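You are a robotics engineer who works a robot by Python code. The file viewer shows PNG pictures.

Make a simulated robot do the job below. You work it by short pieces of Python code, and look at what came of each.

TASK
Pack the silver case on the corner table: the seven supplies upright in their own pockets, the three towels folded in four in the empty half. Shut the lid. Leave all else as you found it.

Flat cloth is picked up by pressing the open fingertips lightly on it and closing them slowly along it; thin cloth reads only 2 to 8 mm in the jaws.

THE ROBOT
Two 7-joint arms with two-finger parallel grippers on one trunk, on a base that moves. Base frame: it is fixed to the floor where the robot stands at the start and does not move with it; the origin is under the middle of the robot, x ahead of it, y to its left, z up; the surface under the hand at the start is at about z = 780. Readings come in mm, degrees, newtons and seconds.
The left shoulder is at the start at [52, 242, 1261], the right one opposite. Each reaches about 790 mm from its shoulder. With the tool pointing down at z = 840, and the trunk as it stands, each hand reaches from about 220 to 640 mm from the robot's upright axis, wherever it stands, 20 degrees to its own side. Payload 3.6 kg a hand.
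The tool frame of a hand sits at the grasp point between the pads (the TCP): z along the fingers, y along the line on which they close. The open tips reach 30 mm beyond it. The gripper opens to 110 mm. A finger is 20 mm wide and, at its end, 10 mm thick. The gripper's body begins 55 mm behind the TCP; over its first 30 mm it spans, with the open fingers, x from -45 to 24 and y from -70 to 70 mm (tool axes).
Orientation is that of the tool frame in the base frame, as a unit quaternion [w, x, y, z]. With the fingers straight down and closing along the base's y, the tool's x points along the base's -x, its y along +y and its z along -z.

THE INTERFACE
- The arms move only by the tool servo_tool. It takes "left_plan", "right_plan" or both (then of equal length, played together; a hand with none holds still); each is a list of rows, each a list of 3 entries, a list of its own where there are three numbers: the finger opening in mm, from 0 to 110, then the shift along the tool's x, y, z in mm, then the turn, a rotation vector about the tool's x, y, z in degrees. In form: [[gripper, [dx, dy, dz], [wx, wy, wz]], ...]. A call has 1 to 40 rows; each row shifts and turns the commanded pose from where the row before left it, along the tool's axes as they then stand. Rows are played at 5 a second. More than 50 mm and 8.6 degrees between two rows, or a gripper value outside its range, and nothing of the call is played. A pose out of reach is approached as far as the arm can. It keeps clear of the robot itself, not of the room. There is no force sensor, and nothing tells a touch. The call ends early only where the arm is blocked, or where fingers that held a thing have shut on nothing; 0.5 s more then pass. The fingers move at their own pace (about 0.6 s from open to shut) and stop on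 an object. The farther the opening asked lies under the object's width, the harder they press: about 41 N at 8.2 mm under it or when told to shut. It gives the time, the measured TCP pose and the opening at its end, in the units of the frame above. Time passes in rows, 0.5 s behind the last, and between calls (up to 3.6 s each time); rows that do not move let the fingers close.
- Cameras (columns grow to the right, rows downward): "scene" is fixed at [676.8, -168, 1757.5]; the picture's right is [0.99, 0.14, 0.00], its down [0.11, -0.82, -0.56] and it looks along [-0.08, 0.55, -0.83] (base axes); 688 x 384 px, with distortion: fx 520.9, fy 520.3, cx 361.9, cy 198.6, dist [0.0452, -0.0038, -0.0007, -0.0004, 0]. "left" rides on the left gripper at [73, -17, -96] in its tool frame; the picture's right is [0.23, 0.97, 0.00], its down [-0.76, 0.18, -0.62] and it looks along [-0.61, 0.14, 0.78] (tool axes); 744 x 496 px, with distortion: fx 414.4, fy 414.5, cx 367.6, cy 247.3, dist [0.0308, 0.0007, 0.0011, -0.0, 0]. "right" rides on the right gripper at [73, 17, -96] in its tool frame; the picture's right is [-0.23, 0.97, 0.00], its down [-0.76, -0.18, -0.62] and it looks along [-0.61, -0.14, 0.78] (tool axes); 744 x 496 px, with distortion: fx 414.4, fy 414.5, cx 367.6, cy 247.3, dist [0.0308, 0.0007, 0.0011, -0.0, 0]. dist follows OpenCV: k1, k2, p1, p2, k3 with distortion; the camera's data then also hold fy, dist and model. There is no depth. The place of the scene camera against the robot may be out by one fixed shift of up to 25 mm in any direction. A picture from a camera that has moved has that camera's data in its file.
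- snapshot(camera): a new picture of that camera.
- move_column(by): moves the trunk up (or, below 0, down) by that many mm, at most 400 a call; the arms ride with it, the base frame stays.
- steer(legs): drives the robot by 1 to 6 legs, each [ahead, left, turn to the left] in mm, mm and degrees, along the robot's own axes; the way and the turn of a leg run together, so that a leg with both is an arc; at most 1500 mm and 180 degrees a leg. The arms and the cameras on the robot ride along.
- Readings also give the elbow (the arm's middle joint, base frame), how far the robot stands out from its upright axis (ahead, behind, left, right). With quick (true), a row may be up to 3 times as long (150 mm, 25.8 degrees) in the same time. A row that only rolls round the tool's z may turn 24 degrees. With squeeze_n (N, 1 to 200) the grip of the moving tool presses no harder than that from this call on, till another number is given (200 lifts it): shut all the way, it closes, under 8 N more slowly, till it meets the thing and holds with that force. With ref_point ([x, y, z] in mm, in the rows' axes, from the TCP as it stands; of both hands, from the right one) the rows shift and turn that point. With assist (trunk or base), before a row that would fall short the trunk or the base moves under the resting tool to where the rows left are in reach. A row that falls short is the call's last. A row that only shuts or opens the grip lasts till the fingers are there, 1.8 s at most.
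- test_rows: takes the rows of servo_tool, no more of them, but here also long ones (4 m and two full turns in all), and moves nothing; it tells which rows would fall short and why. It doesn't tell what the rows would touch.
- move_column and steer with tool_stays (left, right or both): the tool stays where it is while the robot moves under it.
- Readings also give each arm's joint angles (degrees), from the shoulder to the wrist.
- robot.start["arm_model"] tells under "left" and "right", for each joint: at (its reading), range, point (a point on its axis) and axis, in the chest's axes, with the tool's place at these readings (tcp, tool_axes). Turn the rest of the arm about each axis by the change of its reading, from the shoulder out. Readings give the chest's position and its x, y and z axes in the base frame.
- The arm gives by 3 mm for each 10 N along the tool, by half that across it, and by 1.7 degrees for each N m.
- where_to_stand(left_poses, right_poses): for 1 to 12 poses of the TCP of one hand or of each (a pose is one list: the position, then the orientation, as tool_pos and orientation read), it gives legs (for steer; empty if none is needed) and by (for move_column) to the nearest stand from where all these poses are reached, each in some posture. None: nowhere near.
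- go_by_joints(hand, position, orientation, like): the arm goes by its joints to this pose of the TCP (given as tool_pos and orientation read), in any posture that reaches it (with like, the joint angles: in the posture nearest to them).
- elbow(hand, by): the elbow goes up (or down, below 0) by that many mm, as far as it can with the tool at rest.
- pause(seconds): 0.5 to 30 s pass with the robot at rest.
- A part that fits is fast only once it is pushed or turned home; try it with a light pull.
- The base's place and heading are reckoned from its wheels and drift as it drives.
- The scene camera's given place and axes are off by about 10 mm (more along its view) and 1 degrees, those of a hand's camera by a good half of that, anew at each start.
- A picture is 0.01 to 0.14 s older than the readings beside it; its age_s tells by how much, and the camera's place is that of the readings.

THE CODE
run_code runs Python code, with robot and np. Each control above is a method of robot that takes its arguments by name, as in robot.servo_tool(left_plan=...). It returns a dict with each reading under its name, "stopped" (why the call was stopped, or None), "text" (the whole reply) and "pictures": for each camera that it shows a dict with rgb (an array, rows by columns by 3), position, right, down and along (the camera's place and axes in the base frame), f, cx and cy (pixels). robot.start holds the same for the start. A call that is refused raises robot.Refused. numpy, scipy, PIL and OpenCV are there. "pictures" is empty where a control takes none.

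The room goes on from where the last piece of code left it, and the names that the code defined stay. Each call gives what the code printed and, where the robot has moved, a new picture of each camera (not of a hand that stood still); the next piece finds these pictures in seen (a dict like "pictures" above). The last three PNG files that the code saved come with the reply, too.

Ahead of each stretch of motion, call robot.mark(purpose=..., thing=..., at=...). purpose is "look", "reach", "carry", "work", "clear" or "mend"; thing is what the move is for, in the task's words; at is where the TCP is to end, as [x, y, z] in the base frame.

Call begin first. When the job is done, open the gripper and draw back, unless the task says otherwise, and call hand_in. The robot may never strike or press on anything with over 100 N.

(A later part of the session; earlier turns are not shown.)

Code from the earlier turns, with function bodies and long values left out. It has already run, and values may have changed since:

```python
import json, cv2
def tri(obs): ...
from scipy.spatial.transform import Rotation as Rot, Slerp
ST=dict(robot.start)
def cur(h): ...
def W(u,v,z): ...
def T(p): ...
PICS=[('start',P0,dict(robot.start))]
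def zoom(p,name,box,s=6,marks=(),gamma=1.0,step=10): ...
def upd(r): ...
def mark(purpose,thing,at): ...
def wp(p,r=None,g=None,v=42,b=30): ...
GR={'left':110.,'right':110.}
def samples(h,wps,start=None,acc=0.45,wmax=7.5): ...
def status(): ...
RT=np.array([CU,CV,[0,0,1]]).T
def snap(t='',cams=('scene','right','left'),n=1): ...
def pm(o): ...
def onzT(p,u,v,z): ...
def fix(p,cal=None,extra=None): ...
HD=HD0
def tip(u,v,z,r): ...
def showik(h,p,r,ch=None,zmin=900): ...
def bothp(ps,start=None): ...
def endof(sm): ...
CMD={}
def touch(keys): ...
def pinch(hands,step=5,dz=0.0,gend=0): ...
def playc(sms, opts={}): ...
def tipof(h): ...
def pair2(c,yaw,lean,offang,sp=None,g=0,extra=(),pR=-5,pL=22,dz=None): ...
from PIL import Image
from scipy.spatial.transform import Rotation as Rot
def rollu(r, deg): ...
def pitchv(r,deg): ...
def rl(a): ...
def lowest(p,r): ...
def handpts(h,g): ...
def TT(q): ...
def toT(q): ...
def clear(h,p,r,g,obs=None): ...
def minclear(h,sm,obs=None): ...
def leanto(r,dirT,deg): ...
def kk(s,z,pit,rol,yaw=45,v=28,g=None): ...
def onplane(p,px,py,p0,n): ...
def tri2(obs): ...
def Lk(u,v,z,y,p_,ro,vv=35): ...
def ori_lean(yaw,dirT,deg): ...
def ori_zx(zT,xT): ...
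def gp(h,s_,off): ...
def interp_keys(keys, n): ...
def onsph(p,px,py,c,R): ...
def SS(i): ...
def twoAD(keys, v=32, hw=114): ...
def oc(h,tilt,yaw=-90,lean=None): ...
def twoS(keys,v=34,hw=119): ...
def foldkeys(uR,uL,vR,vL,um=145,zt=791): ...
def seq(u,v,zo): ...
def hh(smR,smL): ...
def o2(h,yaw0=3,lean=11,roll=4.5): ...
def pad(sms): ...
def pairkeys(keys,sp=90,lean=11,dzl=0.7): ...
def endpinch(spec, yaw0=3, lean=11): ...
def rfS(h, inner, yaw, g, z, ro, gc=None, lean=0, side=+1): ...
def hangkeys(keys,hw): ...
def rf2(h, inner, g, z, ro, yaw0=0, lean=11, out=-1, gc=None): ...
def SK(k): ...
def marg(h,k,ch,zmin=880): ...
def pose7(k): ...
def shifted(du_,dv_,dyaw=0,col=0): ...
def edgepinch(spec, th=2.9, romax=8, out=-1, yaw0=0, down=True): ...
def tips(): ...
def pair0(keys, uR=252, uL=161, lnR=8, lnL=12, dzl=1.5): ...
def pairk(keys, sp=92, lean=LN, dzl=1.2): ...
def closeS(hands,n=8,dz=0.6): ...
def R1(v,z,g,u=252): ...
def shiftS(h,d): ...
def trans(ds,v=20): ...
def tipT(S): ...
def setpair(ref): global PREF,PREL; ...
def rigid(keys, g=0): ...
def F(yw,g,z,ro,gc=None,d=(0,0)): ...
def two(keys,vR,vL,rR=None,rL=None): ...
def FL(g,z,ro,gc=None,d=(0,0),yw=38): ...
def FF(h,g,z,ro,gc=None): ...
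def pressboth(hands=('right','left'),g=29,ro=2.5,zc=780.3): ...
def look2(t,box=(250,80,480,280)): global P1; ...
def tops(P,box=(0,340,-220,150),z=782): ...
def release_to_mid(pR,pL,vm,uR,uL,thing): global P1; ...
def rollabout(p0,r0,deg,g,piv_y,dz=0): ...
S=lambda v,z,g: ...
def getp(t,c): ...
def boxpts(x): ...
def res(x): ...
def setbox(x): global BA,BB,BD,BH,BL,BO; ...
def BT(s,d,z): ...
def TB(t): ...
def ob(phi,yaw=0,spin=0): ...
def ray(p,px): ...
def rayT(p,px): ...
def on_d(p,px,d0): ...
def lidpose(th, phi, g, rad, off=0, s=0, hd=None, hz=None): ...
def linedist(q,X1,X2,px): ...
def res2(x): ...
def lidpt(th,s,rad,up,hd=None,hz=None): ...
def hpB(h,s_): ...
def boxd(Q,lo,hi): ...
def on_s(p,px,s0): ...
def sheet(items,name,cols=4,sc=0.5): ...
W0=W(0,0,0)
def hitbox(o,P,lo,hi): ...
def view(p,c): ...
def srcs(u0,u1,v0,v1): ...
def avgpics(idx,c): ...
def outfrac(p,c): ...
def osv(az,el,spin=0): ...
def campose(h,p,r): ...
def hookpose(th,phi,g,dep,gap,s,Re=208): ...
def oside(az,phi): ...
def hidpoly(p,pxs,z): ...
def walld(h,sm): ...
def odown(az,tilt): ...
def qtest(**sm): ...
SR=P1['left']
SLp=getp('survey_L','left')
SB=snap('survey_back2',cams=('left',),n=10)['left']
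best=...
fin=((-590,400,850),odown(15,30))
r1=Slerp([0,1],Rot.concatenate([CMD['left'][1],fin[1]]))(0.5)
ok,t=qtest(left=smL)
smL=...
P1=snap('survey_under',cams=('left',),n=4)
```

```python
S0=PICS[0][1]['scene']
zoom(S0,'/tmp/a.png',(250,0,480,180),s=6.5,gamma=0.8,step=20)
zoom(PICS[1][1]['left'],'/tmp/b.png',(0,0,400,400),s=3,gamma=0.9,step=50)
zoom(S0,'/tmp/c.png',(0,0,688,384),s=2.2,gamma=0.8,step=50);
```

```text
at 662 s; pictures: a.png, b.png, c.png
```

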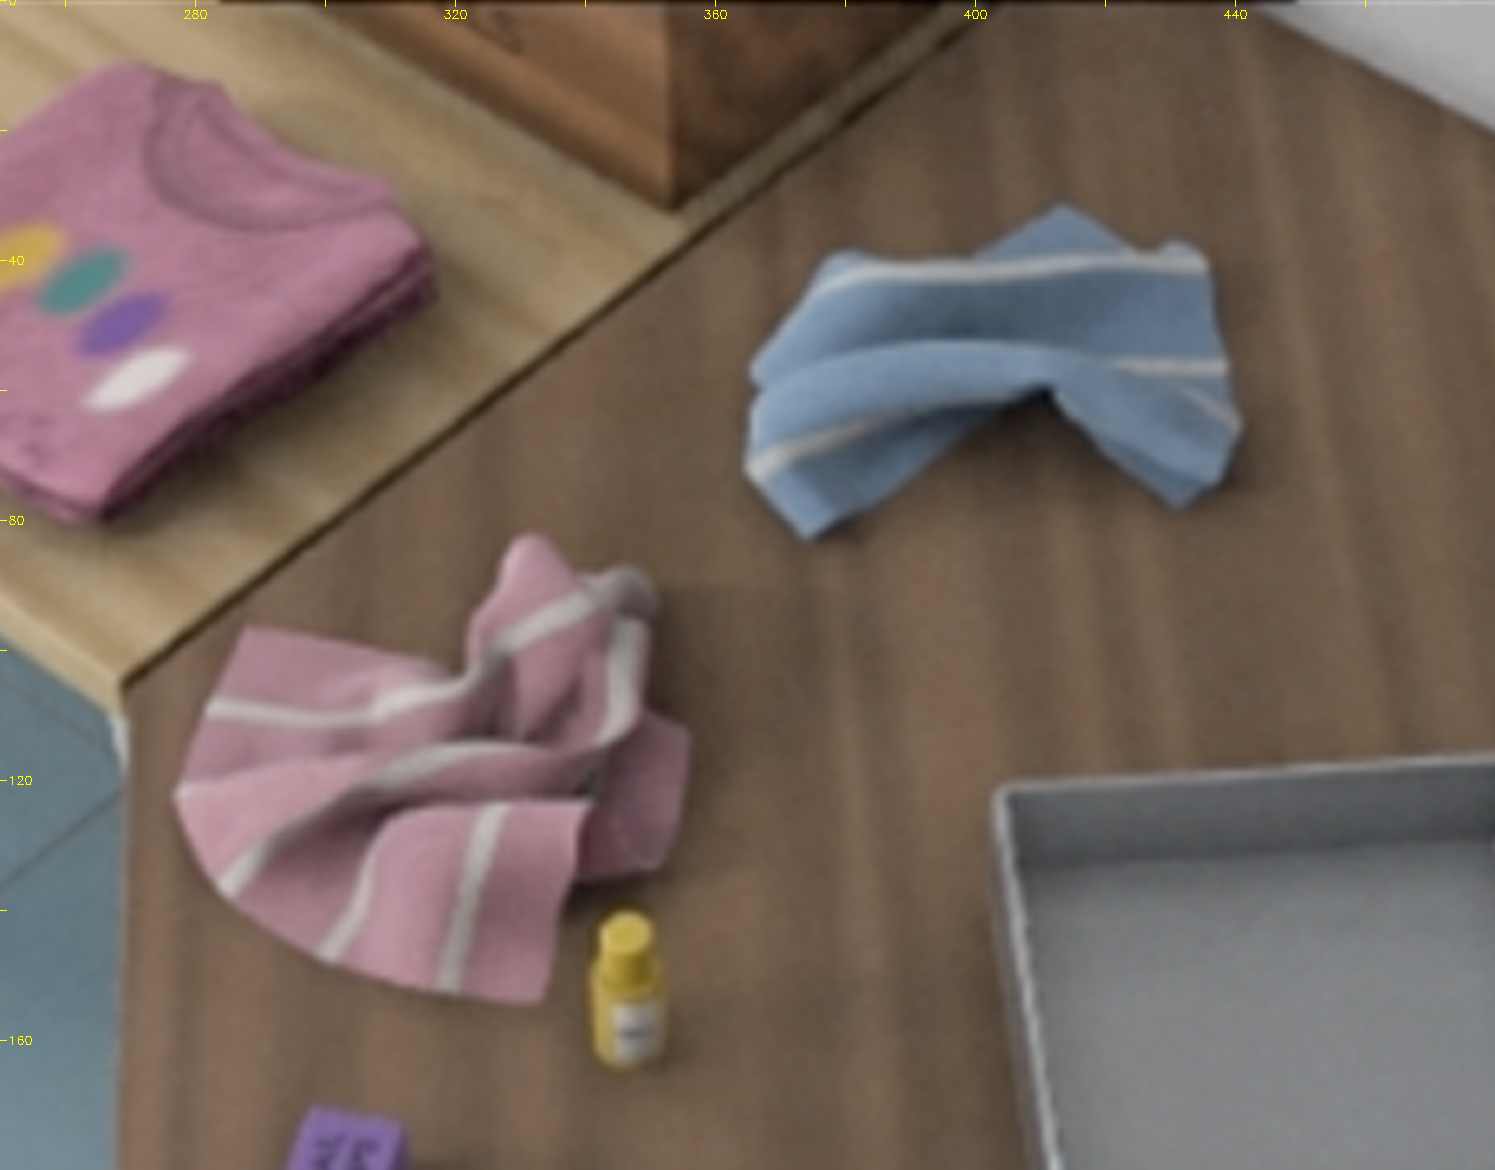

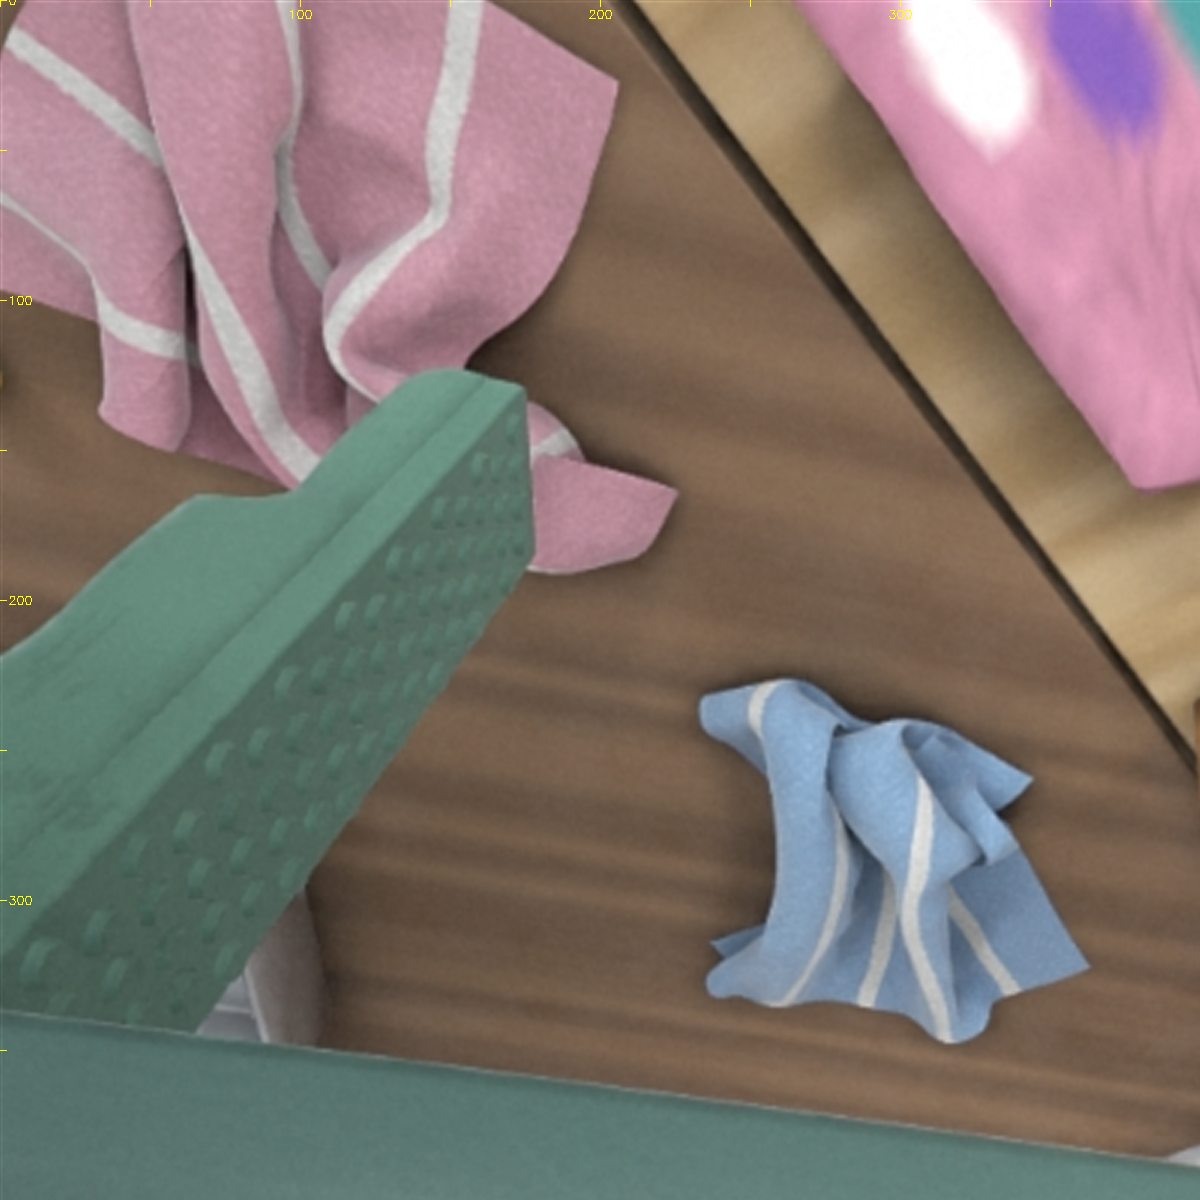

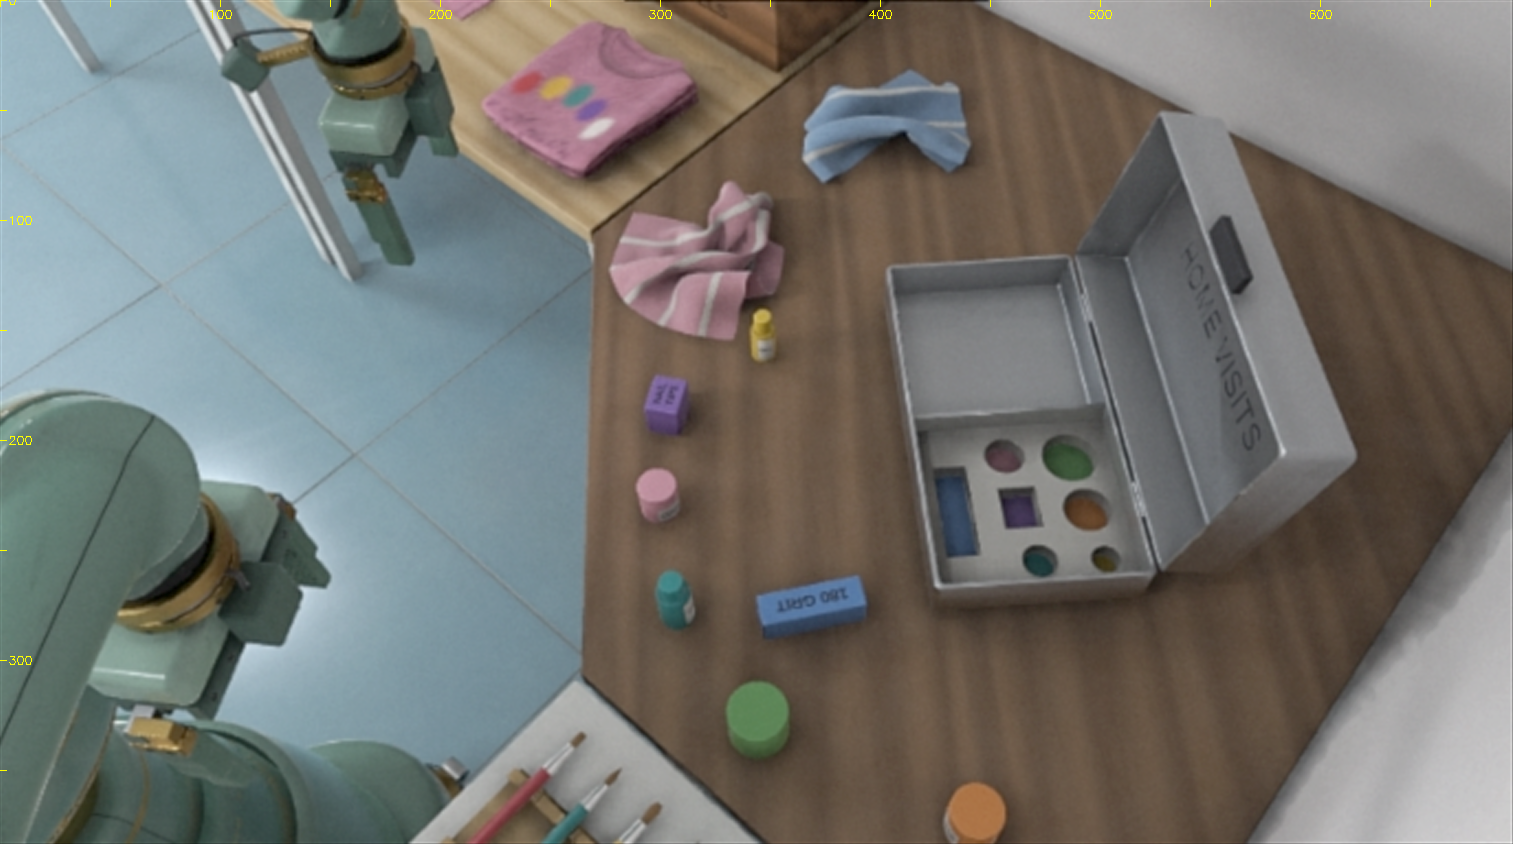

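```python
us=np.arange(1200,-3400,-8.); vs=np.arange(2400,-2000,-8.); UU,VV=np.meshgrid(us,vs,indexing='ij')
TOPS=[np.array(a,np.float32) for a in([(10,-268),(10,262),(440,693),(1060,70),(380,-620)],[(10,262),(440,693),(-900,2030),(-1330,1600)],[(10,-268),(380,-620),(-700,-1700),(-1100,-1350)])]
TM=np.zeros((len(us),len(vs)),'u1')
for a in TOPS: cv2.fillPoly(TM,[np.round(np.stack([(2400-a[:,1])/8,(1200-a[:,0])/8],1)).astype(np.int32)],1)
def view2(p,c,z,st):
    PT=np.stack([UU.ravel(),VV.ravel(),np.full(UU.size,z)],1); PW=PT@RT.T+W0
    q=fix(p); X=PW-np.array(q['position']); cc=np.stack([X@q['right'],X@q['down'],X@q['along']],1); ok=cc[:,2]>20
    a=cc[:,0]/np.maximum(cc[:,2],1); b=cc[:,1]/np.maximum(cc[:,2],1); rad=1+q['dist'][0]*np.minimum(a*a+b*b,3); x=q['f']*a*rad+q['cx']; y=q['f']*b*rad+q['cy']
    Hh,Ww=p['rgb'].shape[:2]; ok&=(x>0)&(x<Ww-1)&(y>0)&(y<Hh-1)
    if c!='scene':
        ok&=y<((335+x*0.135) if c=='left' else (372-x*0.16))
        g=p.get('open',110); ok&=~((y>135)&(np.abs(np.abs(x-355)-(g*1.55+20+(y-150)*(0.12+g*0.004)))<35+(y-150)*0.12))
    o=T(np.array(q['position']))
    if z<700:
        f=(o[2]-775)/(o[2]-z); Q=o+(PT-o)*f; iu=np.clip(((1200-Q[:,0])/8).astype(int),0,len(us)-1); iv=np.clip(((2400-Q[:,1])/8).astype(int),0,len(vs)-1); ok&=TM[iu,iv]==0
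    col=p['rgb'][np.clip(y,0,Hh-1).astype(int),np.clip(x,0,Ww-1).astype(int)]
    if z<700:
        cf=col.astype(float); ok&=~((cf[:,1]>cf[:,2]+1)&(cf[:,1]>cf[:,0]+8))
    return col,np.where(ok,(o[2]-z)/np.linalg.norm(PT-o,axis=1)**2,0)
def mosaic(z,items):
    best=np.zeros(UU.size); img=np.zeros((UU.size,3),'u1')
    for i,c in items:
        col,sc=view2(PICS[i][1][c],c,z,None); m=sc>best; img[m]=col[m]; best[m]=sc[m]
    M=cv2.resize(img.reshape(len(us),len(vs),3),None,fx=2,fy=2,interpolation=cv2.INTER_NEAREST).copy()
    for a in TOPS: cv2.polylines(M,[np.round(np.stack([(2400-a[:,1])/4,(1200-a[:,0])/4],1)).astype(np.int32)],True,(255,0,0),1)
    cv2.circle(M,(int((2400+38)/4),int((1200+284)/4)),int(280/4),(255,255,0),1)
    for u in range(-3200,1200,400): cv2.putText(M,str(u),(2,int((1200-u)/4)),0,0.45,(255,255,0),1)
    for v in range(-2000,2400,400): cv2.putText(M,str(v),(int((2400-v)/4),14),0,0.45,(255,255,0),1)
    return M
idx={t:i for i,(t,_,_) in enumerate(PICS)}
new=[(idx[t],'left') for t in('survey_L','survey_R','survey_back','survey_under','survey_wall')]
Image.fromarray(mosaic(0,new+[(0,'scene'),(0,'left'),(0,'right'),(76,'left'),(96,'left'),(102,'right'),(102,'left'),(135,'left'),(135,'right'),(171,'left'),(171,'right'),(148,'right'),(81,'right'),(83,'right'),(150,'right'),(50,'right'),(200,'right')])).save('/tmp/a.png')
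Image.fromarray(mosaic(775,new+[(0,'scene'),(0,'right'),(96,'left'),(76,'left'),(94,'right'),(3,'left'),(idx['box_corner'],'left')])).save('/tmp/b.png')
```

```text
at 662 s; pictures: a.png, b.png
```

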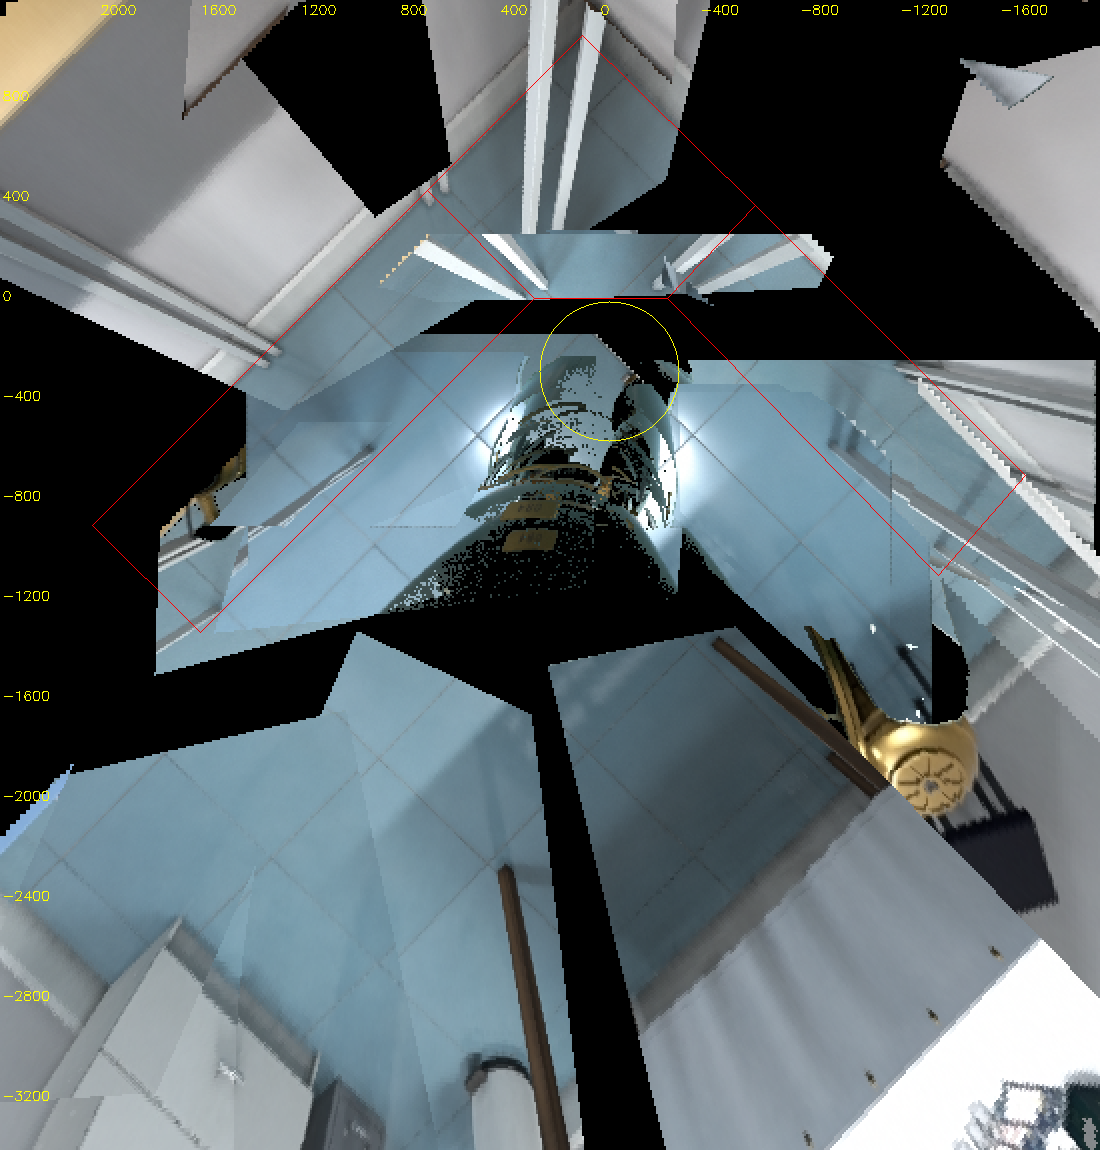

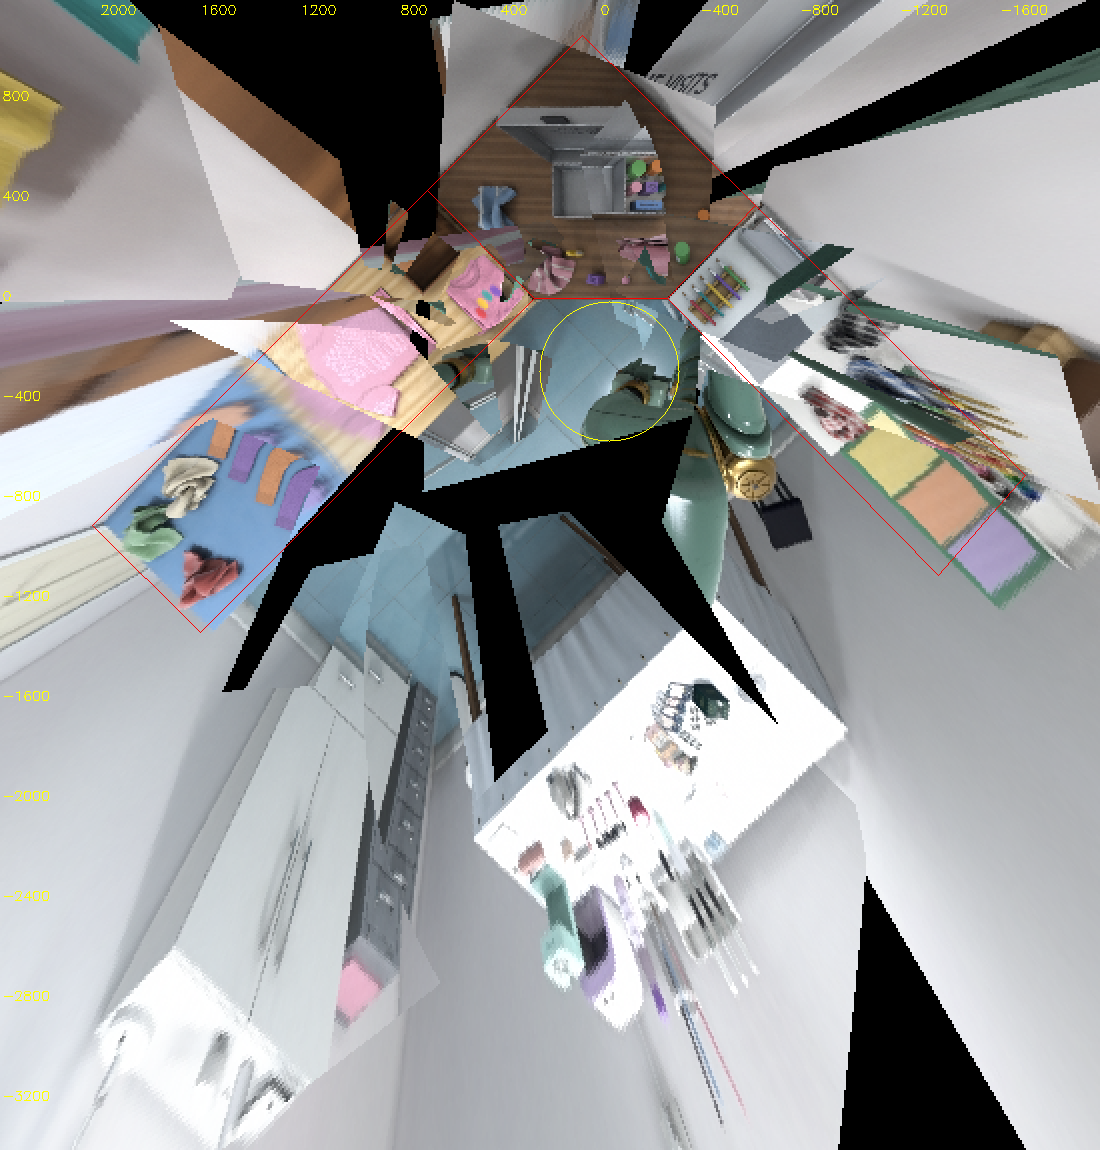

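```python
best=None
for fin,mid in ((((-150,310,880),odown(-45,8)),((-400,470,900),odown(-10,5))),(((-150,330,900),odown(-45,8)),((-400,560,920),odown(0,-5))),(((-170,330,880),odown(-35,5)),((-420,600,950),odown(10,-15))),(((-150,330,900),odown(-45,5)),((-380,660,980),odown(0,-20)))):
    smL=samples('left',[wp(tip(*mid[0],mid[1]),mid[1],0,v=45,b=180),wp(tip(*fin[0],fin[1]),fin[1],0,v=45)],start=CMD['left'])
    ok,t=qtest(left=smL); print(fin[0],mid[0],len(smL),ok,t[:300] if not ok else '')
    if ok and best is None: best=smL
showik('left',tip(-150,310,880,odown(-45,8)),odown(-45,8))
```

```text
(-150, 310, 880) (-400, 470, 900) 14 False left hand would fall short: row 10, 11, 12, 13, 14 (row 10: joint 4 at its end (1 is at the shoulder); short by 40.0 mm and 5.0 degrees; the last pose is in reach with the trunk moved by -200.0 mm; with assist the robot looks for a place from which the rows are in reach)
(-150, 330, 900) (-400, 560, 920) 15 False left hand would fall short: row 12, 13, 14, 15 (row 12: joint 4 at its end (1 is at the shoulder); short by 46.0 mm and 6.0 degrees; the last pose is in reach with the trunk moved by -200.0 mm; with assist the robot looks for a place from which the rows are in reach)
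(-170, 330, 880) (-420, 600, 950) 17 False left hand would fall short: row 13, 14, 15, 16, 17 (row 13: joint 4 at its end (1 is at the shoulder); short by 10.0 mm and 1.0 degrees; the last pose is in reach with the trunk moved by -200.0 mm; with assist the robot looks for a place from which the rows are in reach)
(-150, 330, 900) (-380, 660, 980) 19 False left hand would fall short: row 16, 17, 18, 19 (row 16: joint 4 at its end (1 is at the shoulder); short by 45.0 mm and 5.0 degrees; the last pose is in reach with the trunk moved by -200.0 mm; with assist the robot looks for a place from which the rows are in reach)
left [-153.  313.  910.] d 131
at 662 s; pictures: scene
```

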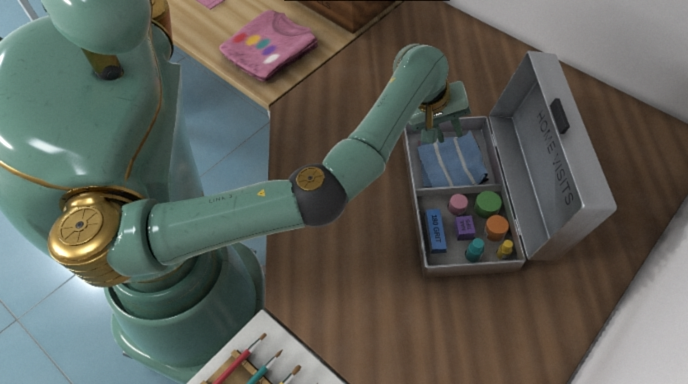

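```python
it=[(i,'right') for i in(7,8,9,13,14,18,20,21,25,26,30,31) if 'right' in PICS[i][1]]
sheet(it,'/tmp/a.png',cols=3,sc=0.7)
```

```text
at 662 s; pictures: a.png
```

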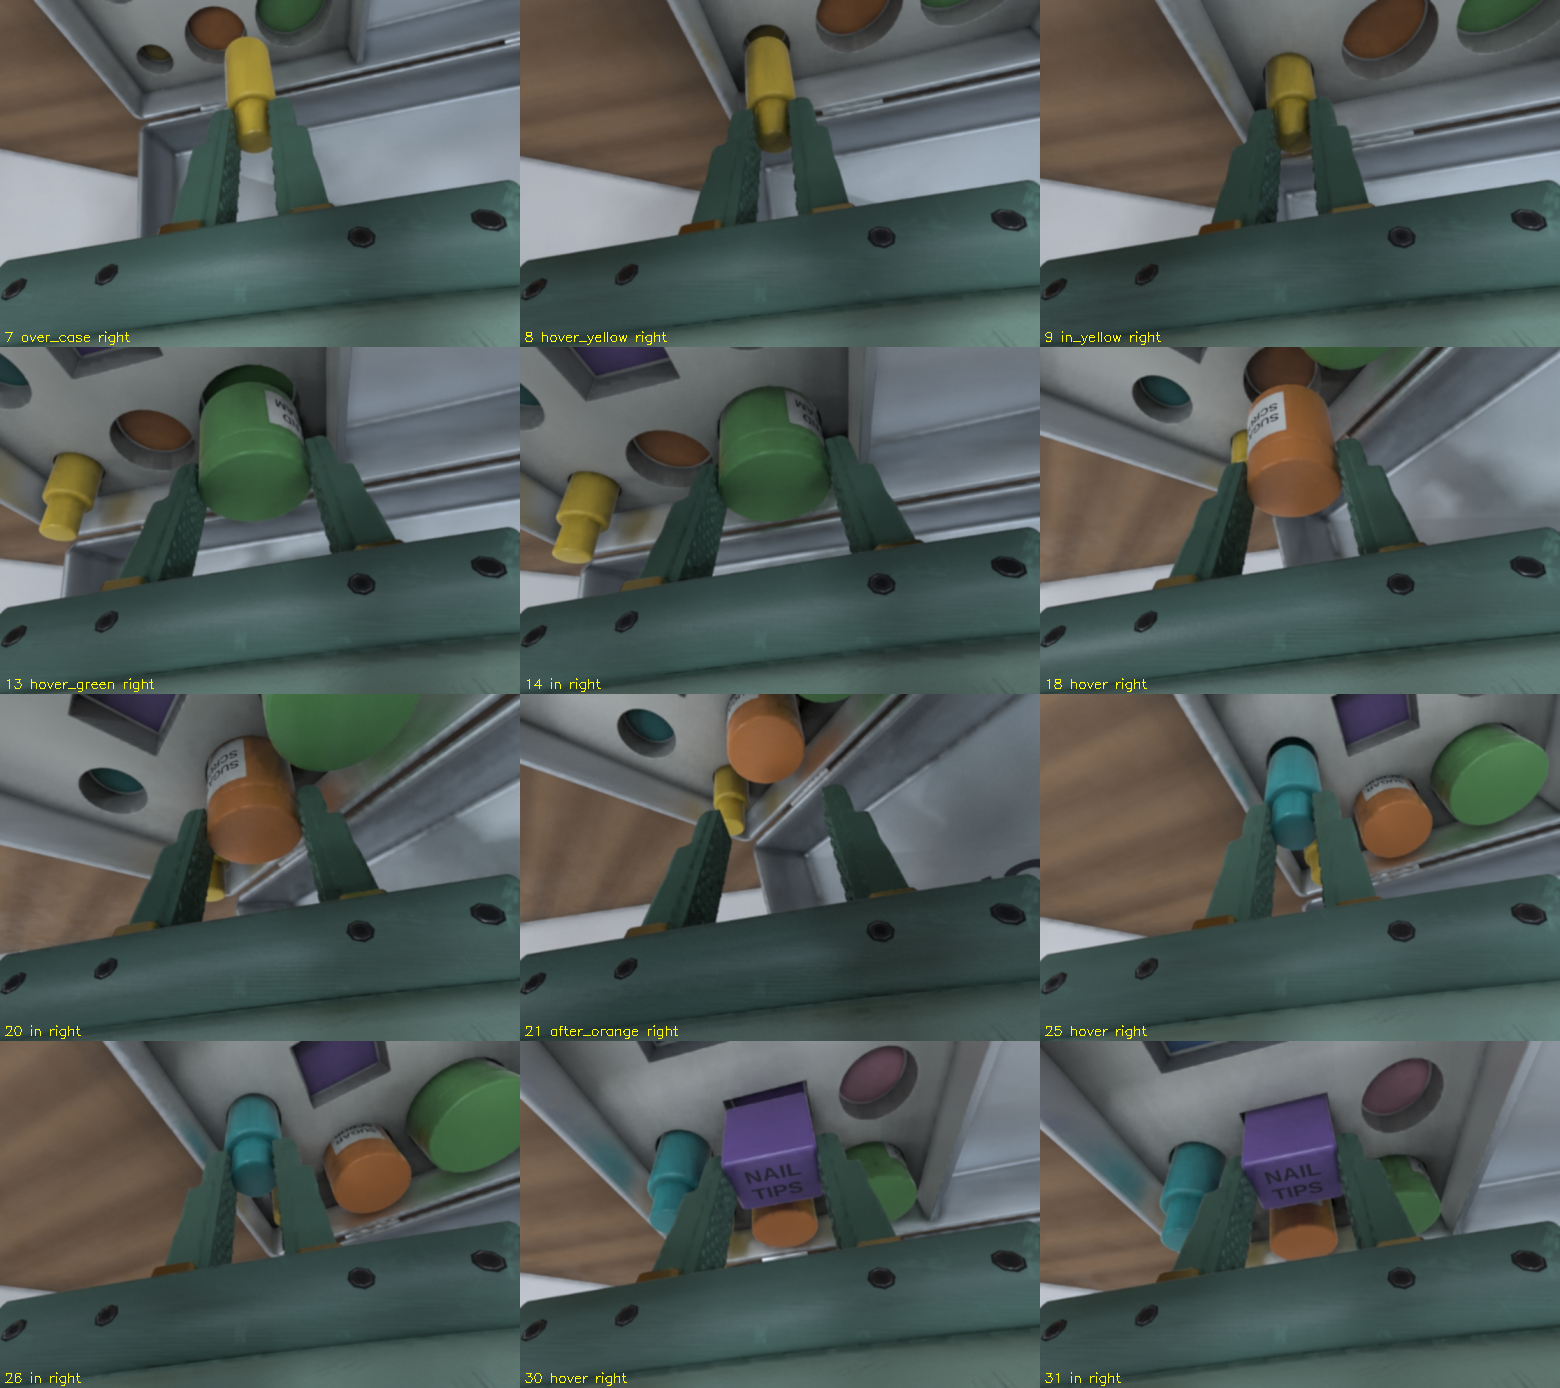

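```python
SW=getp('survey_wall','left')
zoom(SW,'/tmp/a.png',(150,0,430,110),s=5,gamma=0.8)
zoom(SR,'/tmp/b.png',(270,90,520,260),s=6,gamma=0.8)
zoom(SLp,'/tmp/c.png',(440,160,720,370),s=5,gamma=0.9)
for px in((217,15),(390,22),(170,11),(141,226),(119,305)): print(px,np.round(on_d(SW,px,165)))
```

```text
(217, 15) [ 454.  165. 1176.]
(390, 22) [ 499.  165. 1367.]
(170, 11) [ 445.  165. 1133.]
(141, 226) [ 216.  165. 1140.]
(119, 305) [ 147.  165. 1135.]
at 662 s; pictures: a.png, b.png, c.png
```

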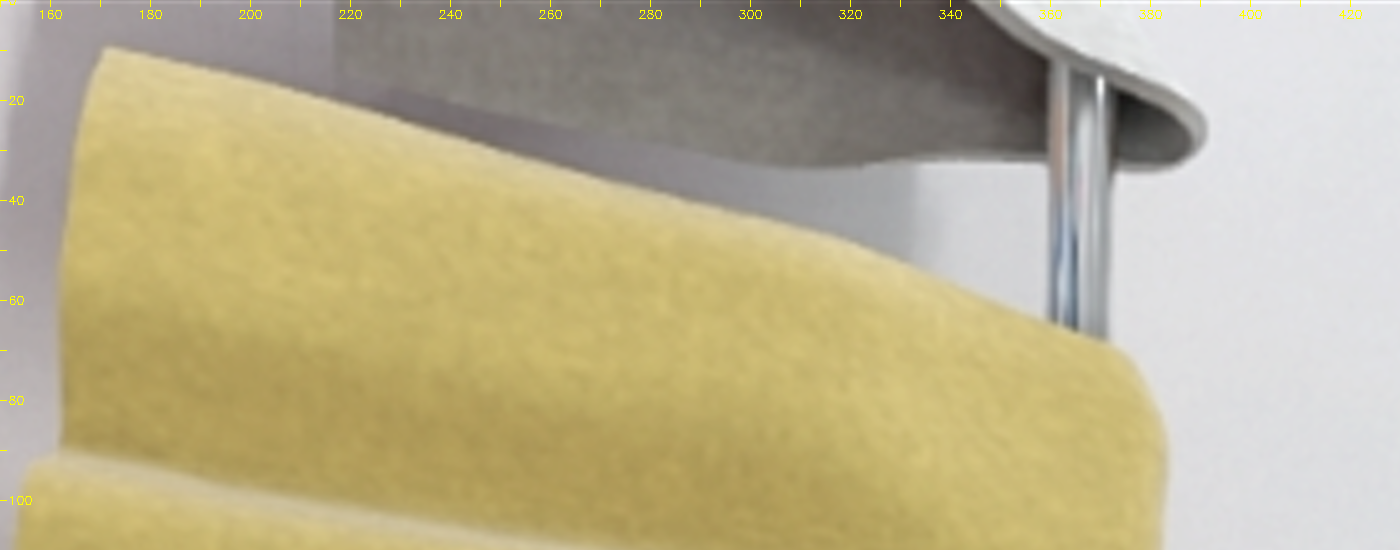

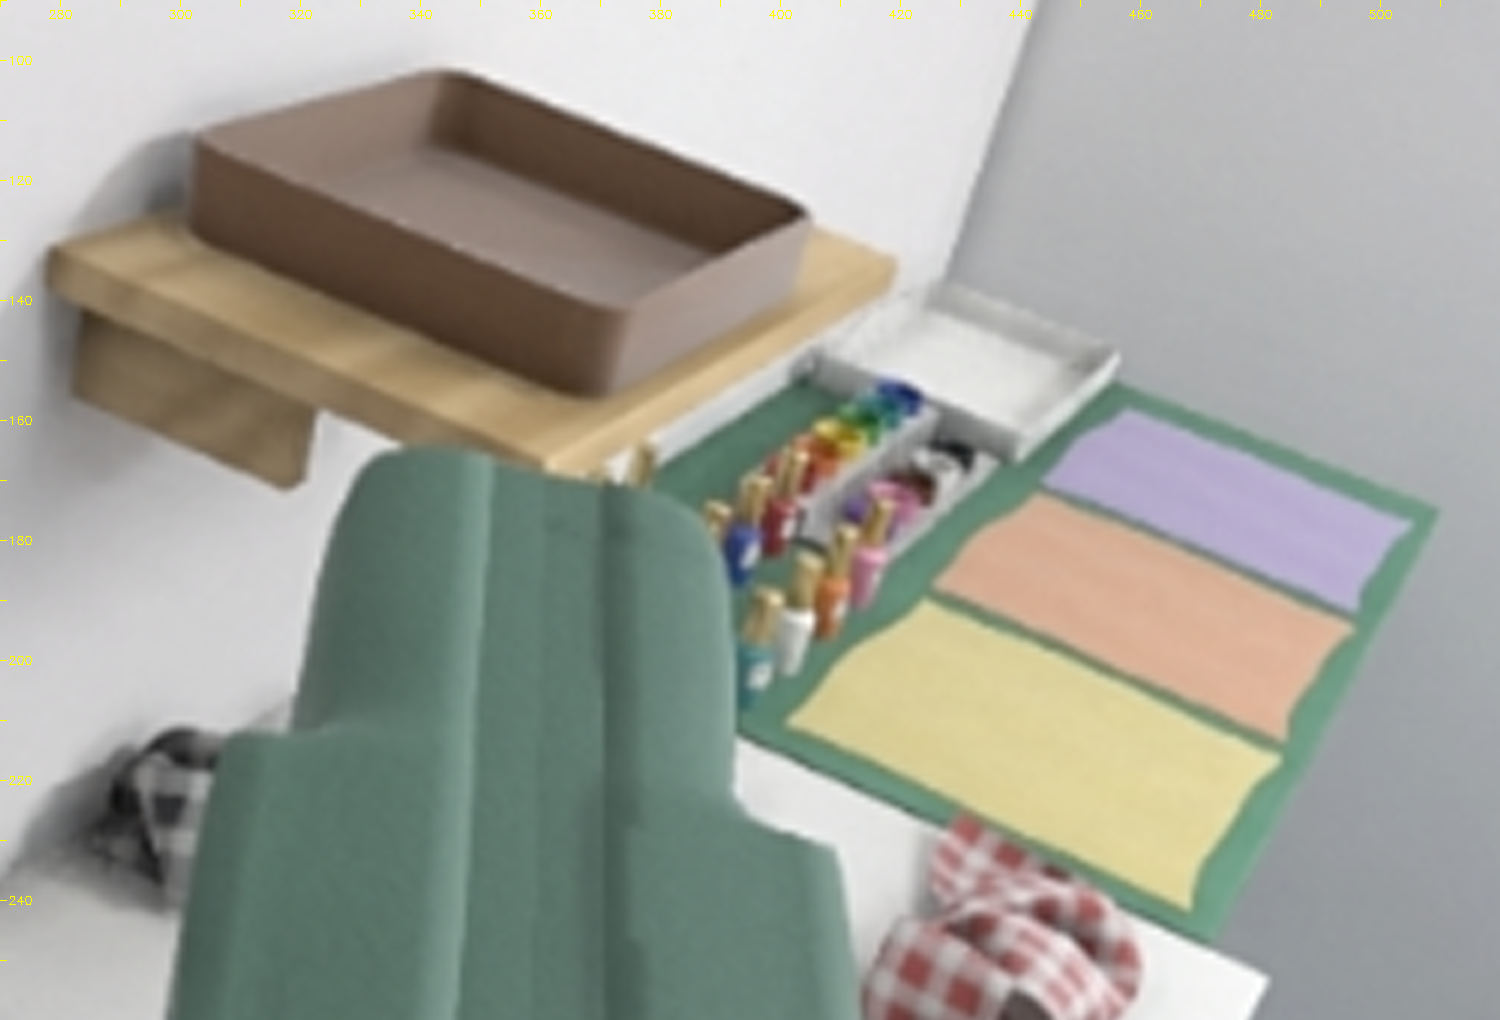

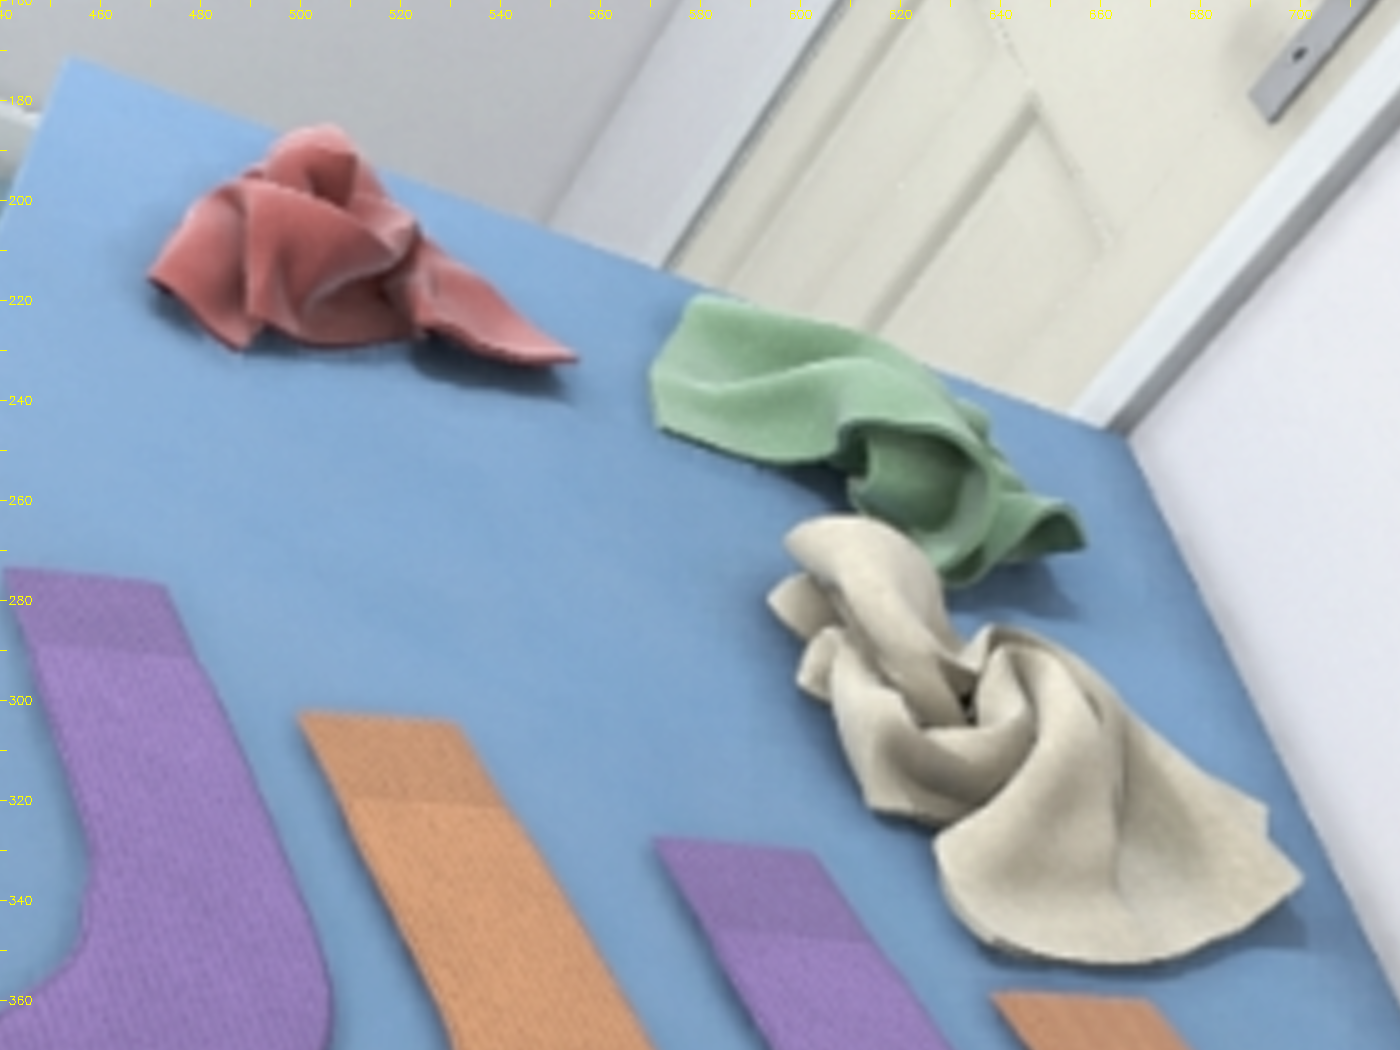

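```python
best=None
for fin in (((-740,380,1050),osv(222,-20)),((-730,420,1080),osv(212,-18)),((-720,460,1080),osv(205,-18))):
    r1=Slerp([0,1],Rot.concatenate([CMD['left'][1],fin[1]]))(0.5)
    smL=samples('left',[wp(tip(-690,410,900,r1),r1,0,v=45,b=180),wp(tip(*fin[0],fin[1]),fin[1],0,v=45)],start=CMD['left'])
    ok,t=qtest(left=smL); print(fin[0],len(smL),ok,t[:260])
    if ok and best is None: best=smL
if best:
    mark('look','third towel',best[-1][0]); playc({'left':best}); status(); P1=snap('survey_floor',cams=('left',),n=2)
    print({k:ST[k] for k in ST if 'base' in k or 'out' in k or 'stand' in k})
```

```text
(-740, 380, 1050) 16 True every row is in reach
(-730, 420, 1080) 16 True every row is in reach
(-720, 460, 1080) 16 True every row is in reach
left 16 rows; err [-0.1 -1.2 -0.5] 0.05 open 0.0
right [388.7   3.9 968.1] yaw/pitch/roll [ 90.1   5.2 -22.1] open 26.1 q [ 110.   -0.  -90.   55. -129.   92.  120.] elb [ 137. -240. 1123.]
left [-719.1  397.6 1059.8] yaw/pitch/roll [ 42. -70.  -0.] open 0.0 q [ 110.  104.   76.   76. -126.  -57. -106.] elb [-301.  494. 1088.]
chest [-198.5  -40.1 1095.8] t 665.4
{'stands out': [710.0, 450.0, 630.0, 300.0], "right joints allow a turn about the tool's z of": [60.0, -290.0], 'right hand out of reach, approached as far as the arm can': 'row 12 (row 12: joint 3, 7 at its end (1 is at the shoulder); short by 6.0 mm and 0.0 degrees)', "left joints allow a turn about the tool's z of": [70.0, -280.0]}
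at 665 s; pictures: scene, left
```

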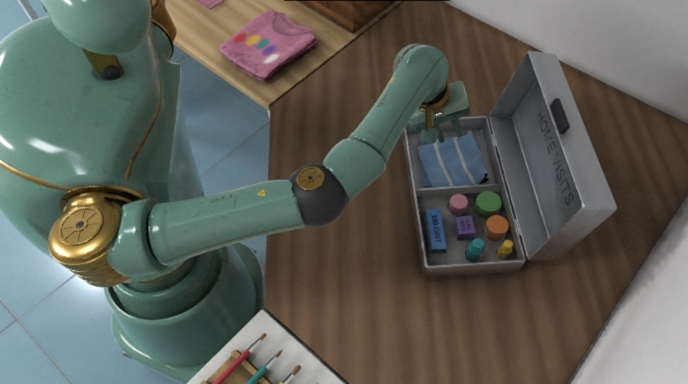

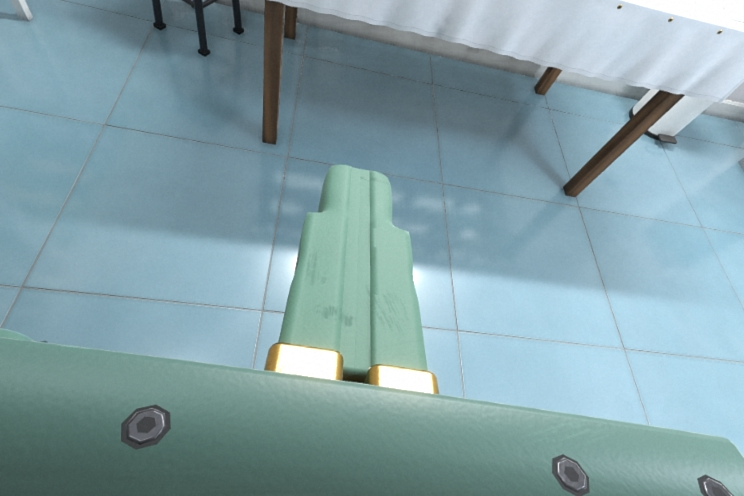

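```python
BASE0=list(ST['robot x, y, heading'])
def baseT(): b=ST['robot x, y, heading']; t=T(np.array([b[0],b[1],0])); return np.array([t[0],t[1],b[2]-HD])
def legto(u,v,h):
    b=baseT(); dth=h-b[2]; a=np.radians(b[2]+dth/2); d=np.array([u-b[0],v-b[1]]); k=np.sinc(np.radians(dth)/2/np.pi)
    return [float((d[0]*np.cos(a)+d[1]*np.sin(a))/k),float((-d[0]*np.sin(a)+d[1]*np.cos(a))/k),float(dth)]
B0T=baseT(); print(B0T); lg=legto(-1140,290,30); print(lg)
mark('look','third towel',W(-1730,440,1060))
r=upd(robot.steer(legs=[lg])); print(baseT())
for h in('left','right'): CMD[h]=(*cur(h),GR[h])
status(); P1=snap('mani_close',n=3); zoom(P1['left'],'/tmp/a.png',(150,0,744,300),s=2.5,step=50)
```

```text
[-286.7  -41.9    2.1]
[-735.253950614187, 560.7014568314212, 27.856166594228682]
[-1119.7   316.7    27.8]
right [-533.8  652.   968.3] yaw/pitch/roll [115.9   5.3 -22.1] open 26.1 q [ 110.   -0.  -90.   55. -129.   92.  120.] elb [-652.  323. 1123.]
left [-1702.3   522.3  1059.5] yaw/pitch/roll [ 67.8 -70.    0. ] open 0.0 q [ 110.  104.   76.   76. -126.  -57. -106.] elb [-1368.   793.  1088.]
chest [-1043.1   355.8  1095.7] t 672.3
at 672 s; pictures: scene, right, left, a.png
```

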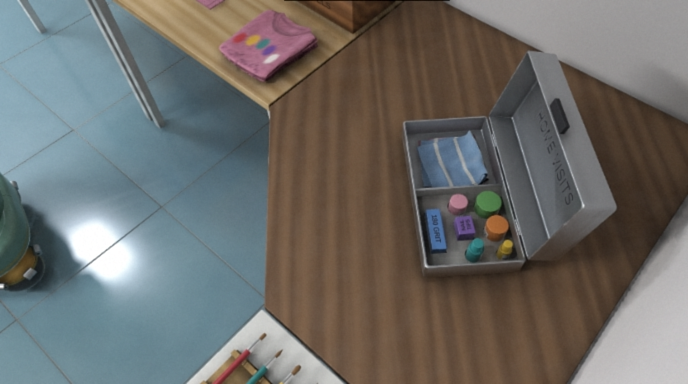

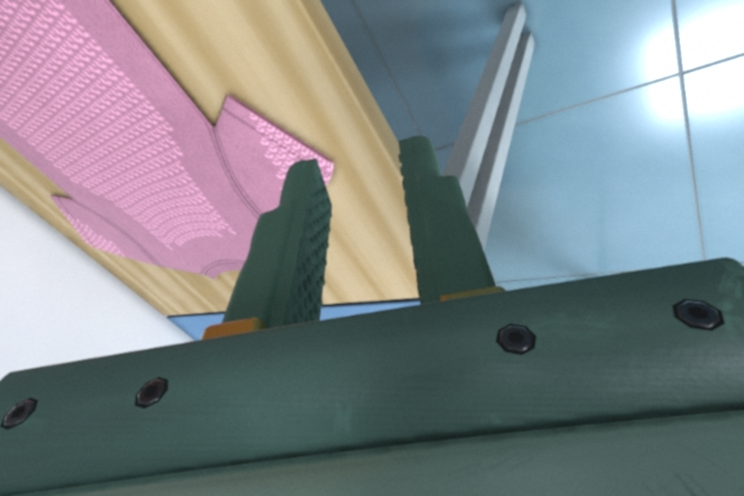

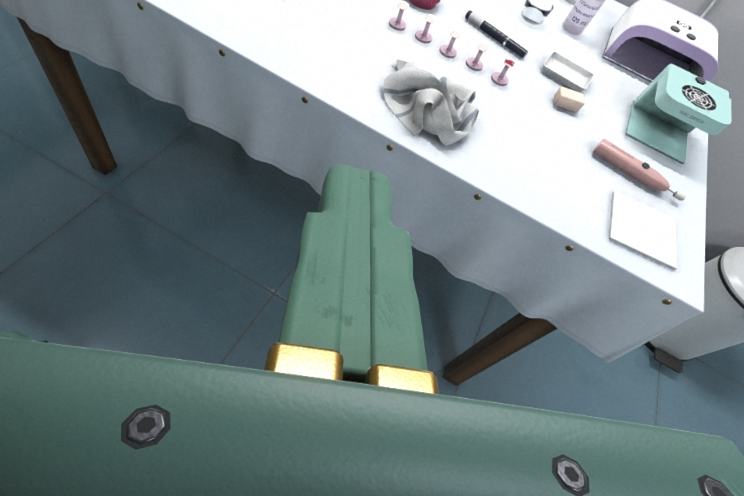

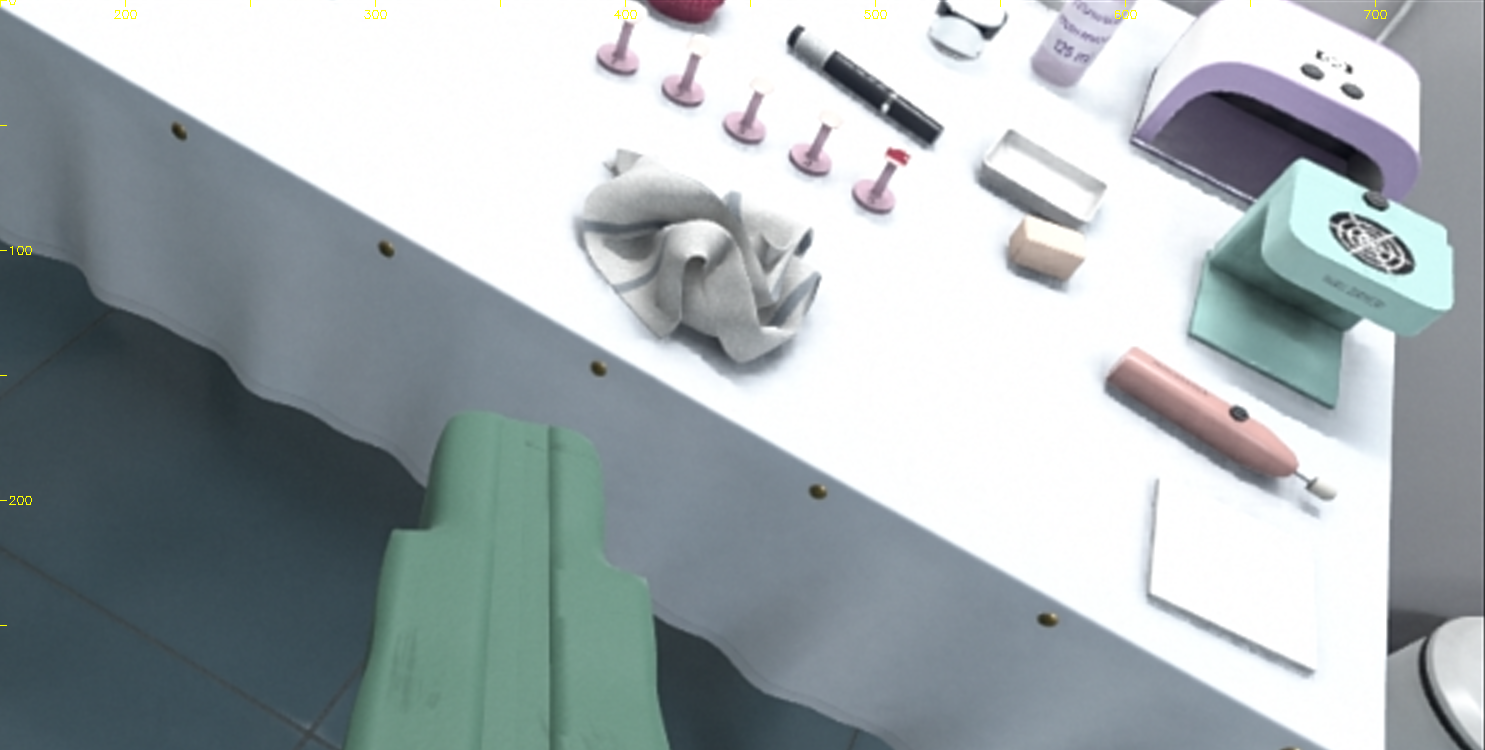

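```python
MC=snap('mani_close2',cams=('left',),n=10)['left']
zoom(MC,'/tmp/a.png',(370,45,490,155),s=11,gamma=1.15)
for px in((380,90),(397,60),(478,112),(447,145),(417,135),(430,100),(397,24),(423,37),(448,52),(474,64),(500,79)): print(px,np.round(onzT(MC,*px,760)))
for px in((150,2),(400,139),(704,315),(707,140)): print('edge',px,np.round(onzT(MC,*px,760)))
for px in((105,172),(450,382)): print('leg',np.round(onzT(MC,*px,0)))
# table height from the studs and tips seen in both views
for a,b in (((704,315),(412,123)),((500,79),(299,94.5)),((397,24),(247,92))):
    X,e=tri([(fix(MC),*a),(fix(SB),*b)]); print(np.round(T(X)),np.round(e,1))
```

```text
(380, 90) [-1929.   102.   760.]
(397, 60) [-1982.    33.   760.]
(478, 112) [-2076.   158.   760.]
(447, 145) [-1994.   220.   760.]
(417, 135) [-1955.   197.   760.]
(430, 100) [-2004.   127.   760.]
(397, 24) [-2016.   -62.   760.]
(423, 37) [-2053.   -27.   760.]
(448, 52) [-2085.    13.   760.]
(474, 64) [-2122.    45.   760.]
(500, 79) [-2155.    84.   760.]
edge (150, 2) [-1632.   -92.   760.]
edge (400, 139) [-1926.   202.   760.]
edge (704, 315) [-2227.   533.   760.]
edge (707, 140) [-2500.   258.   760.]
leg [-1373.  -456.     0.]
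leg [-2235.   438.     0.]
[-2256.   515.   741.] [15.8 15.8]
[-2194.    42.   734.] [6.1 6.1]
[-2039.  -106.   737.] [3.4 3.4]
at 672 s; pictures: a.png
```

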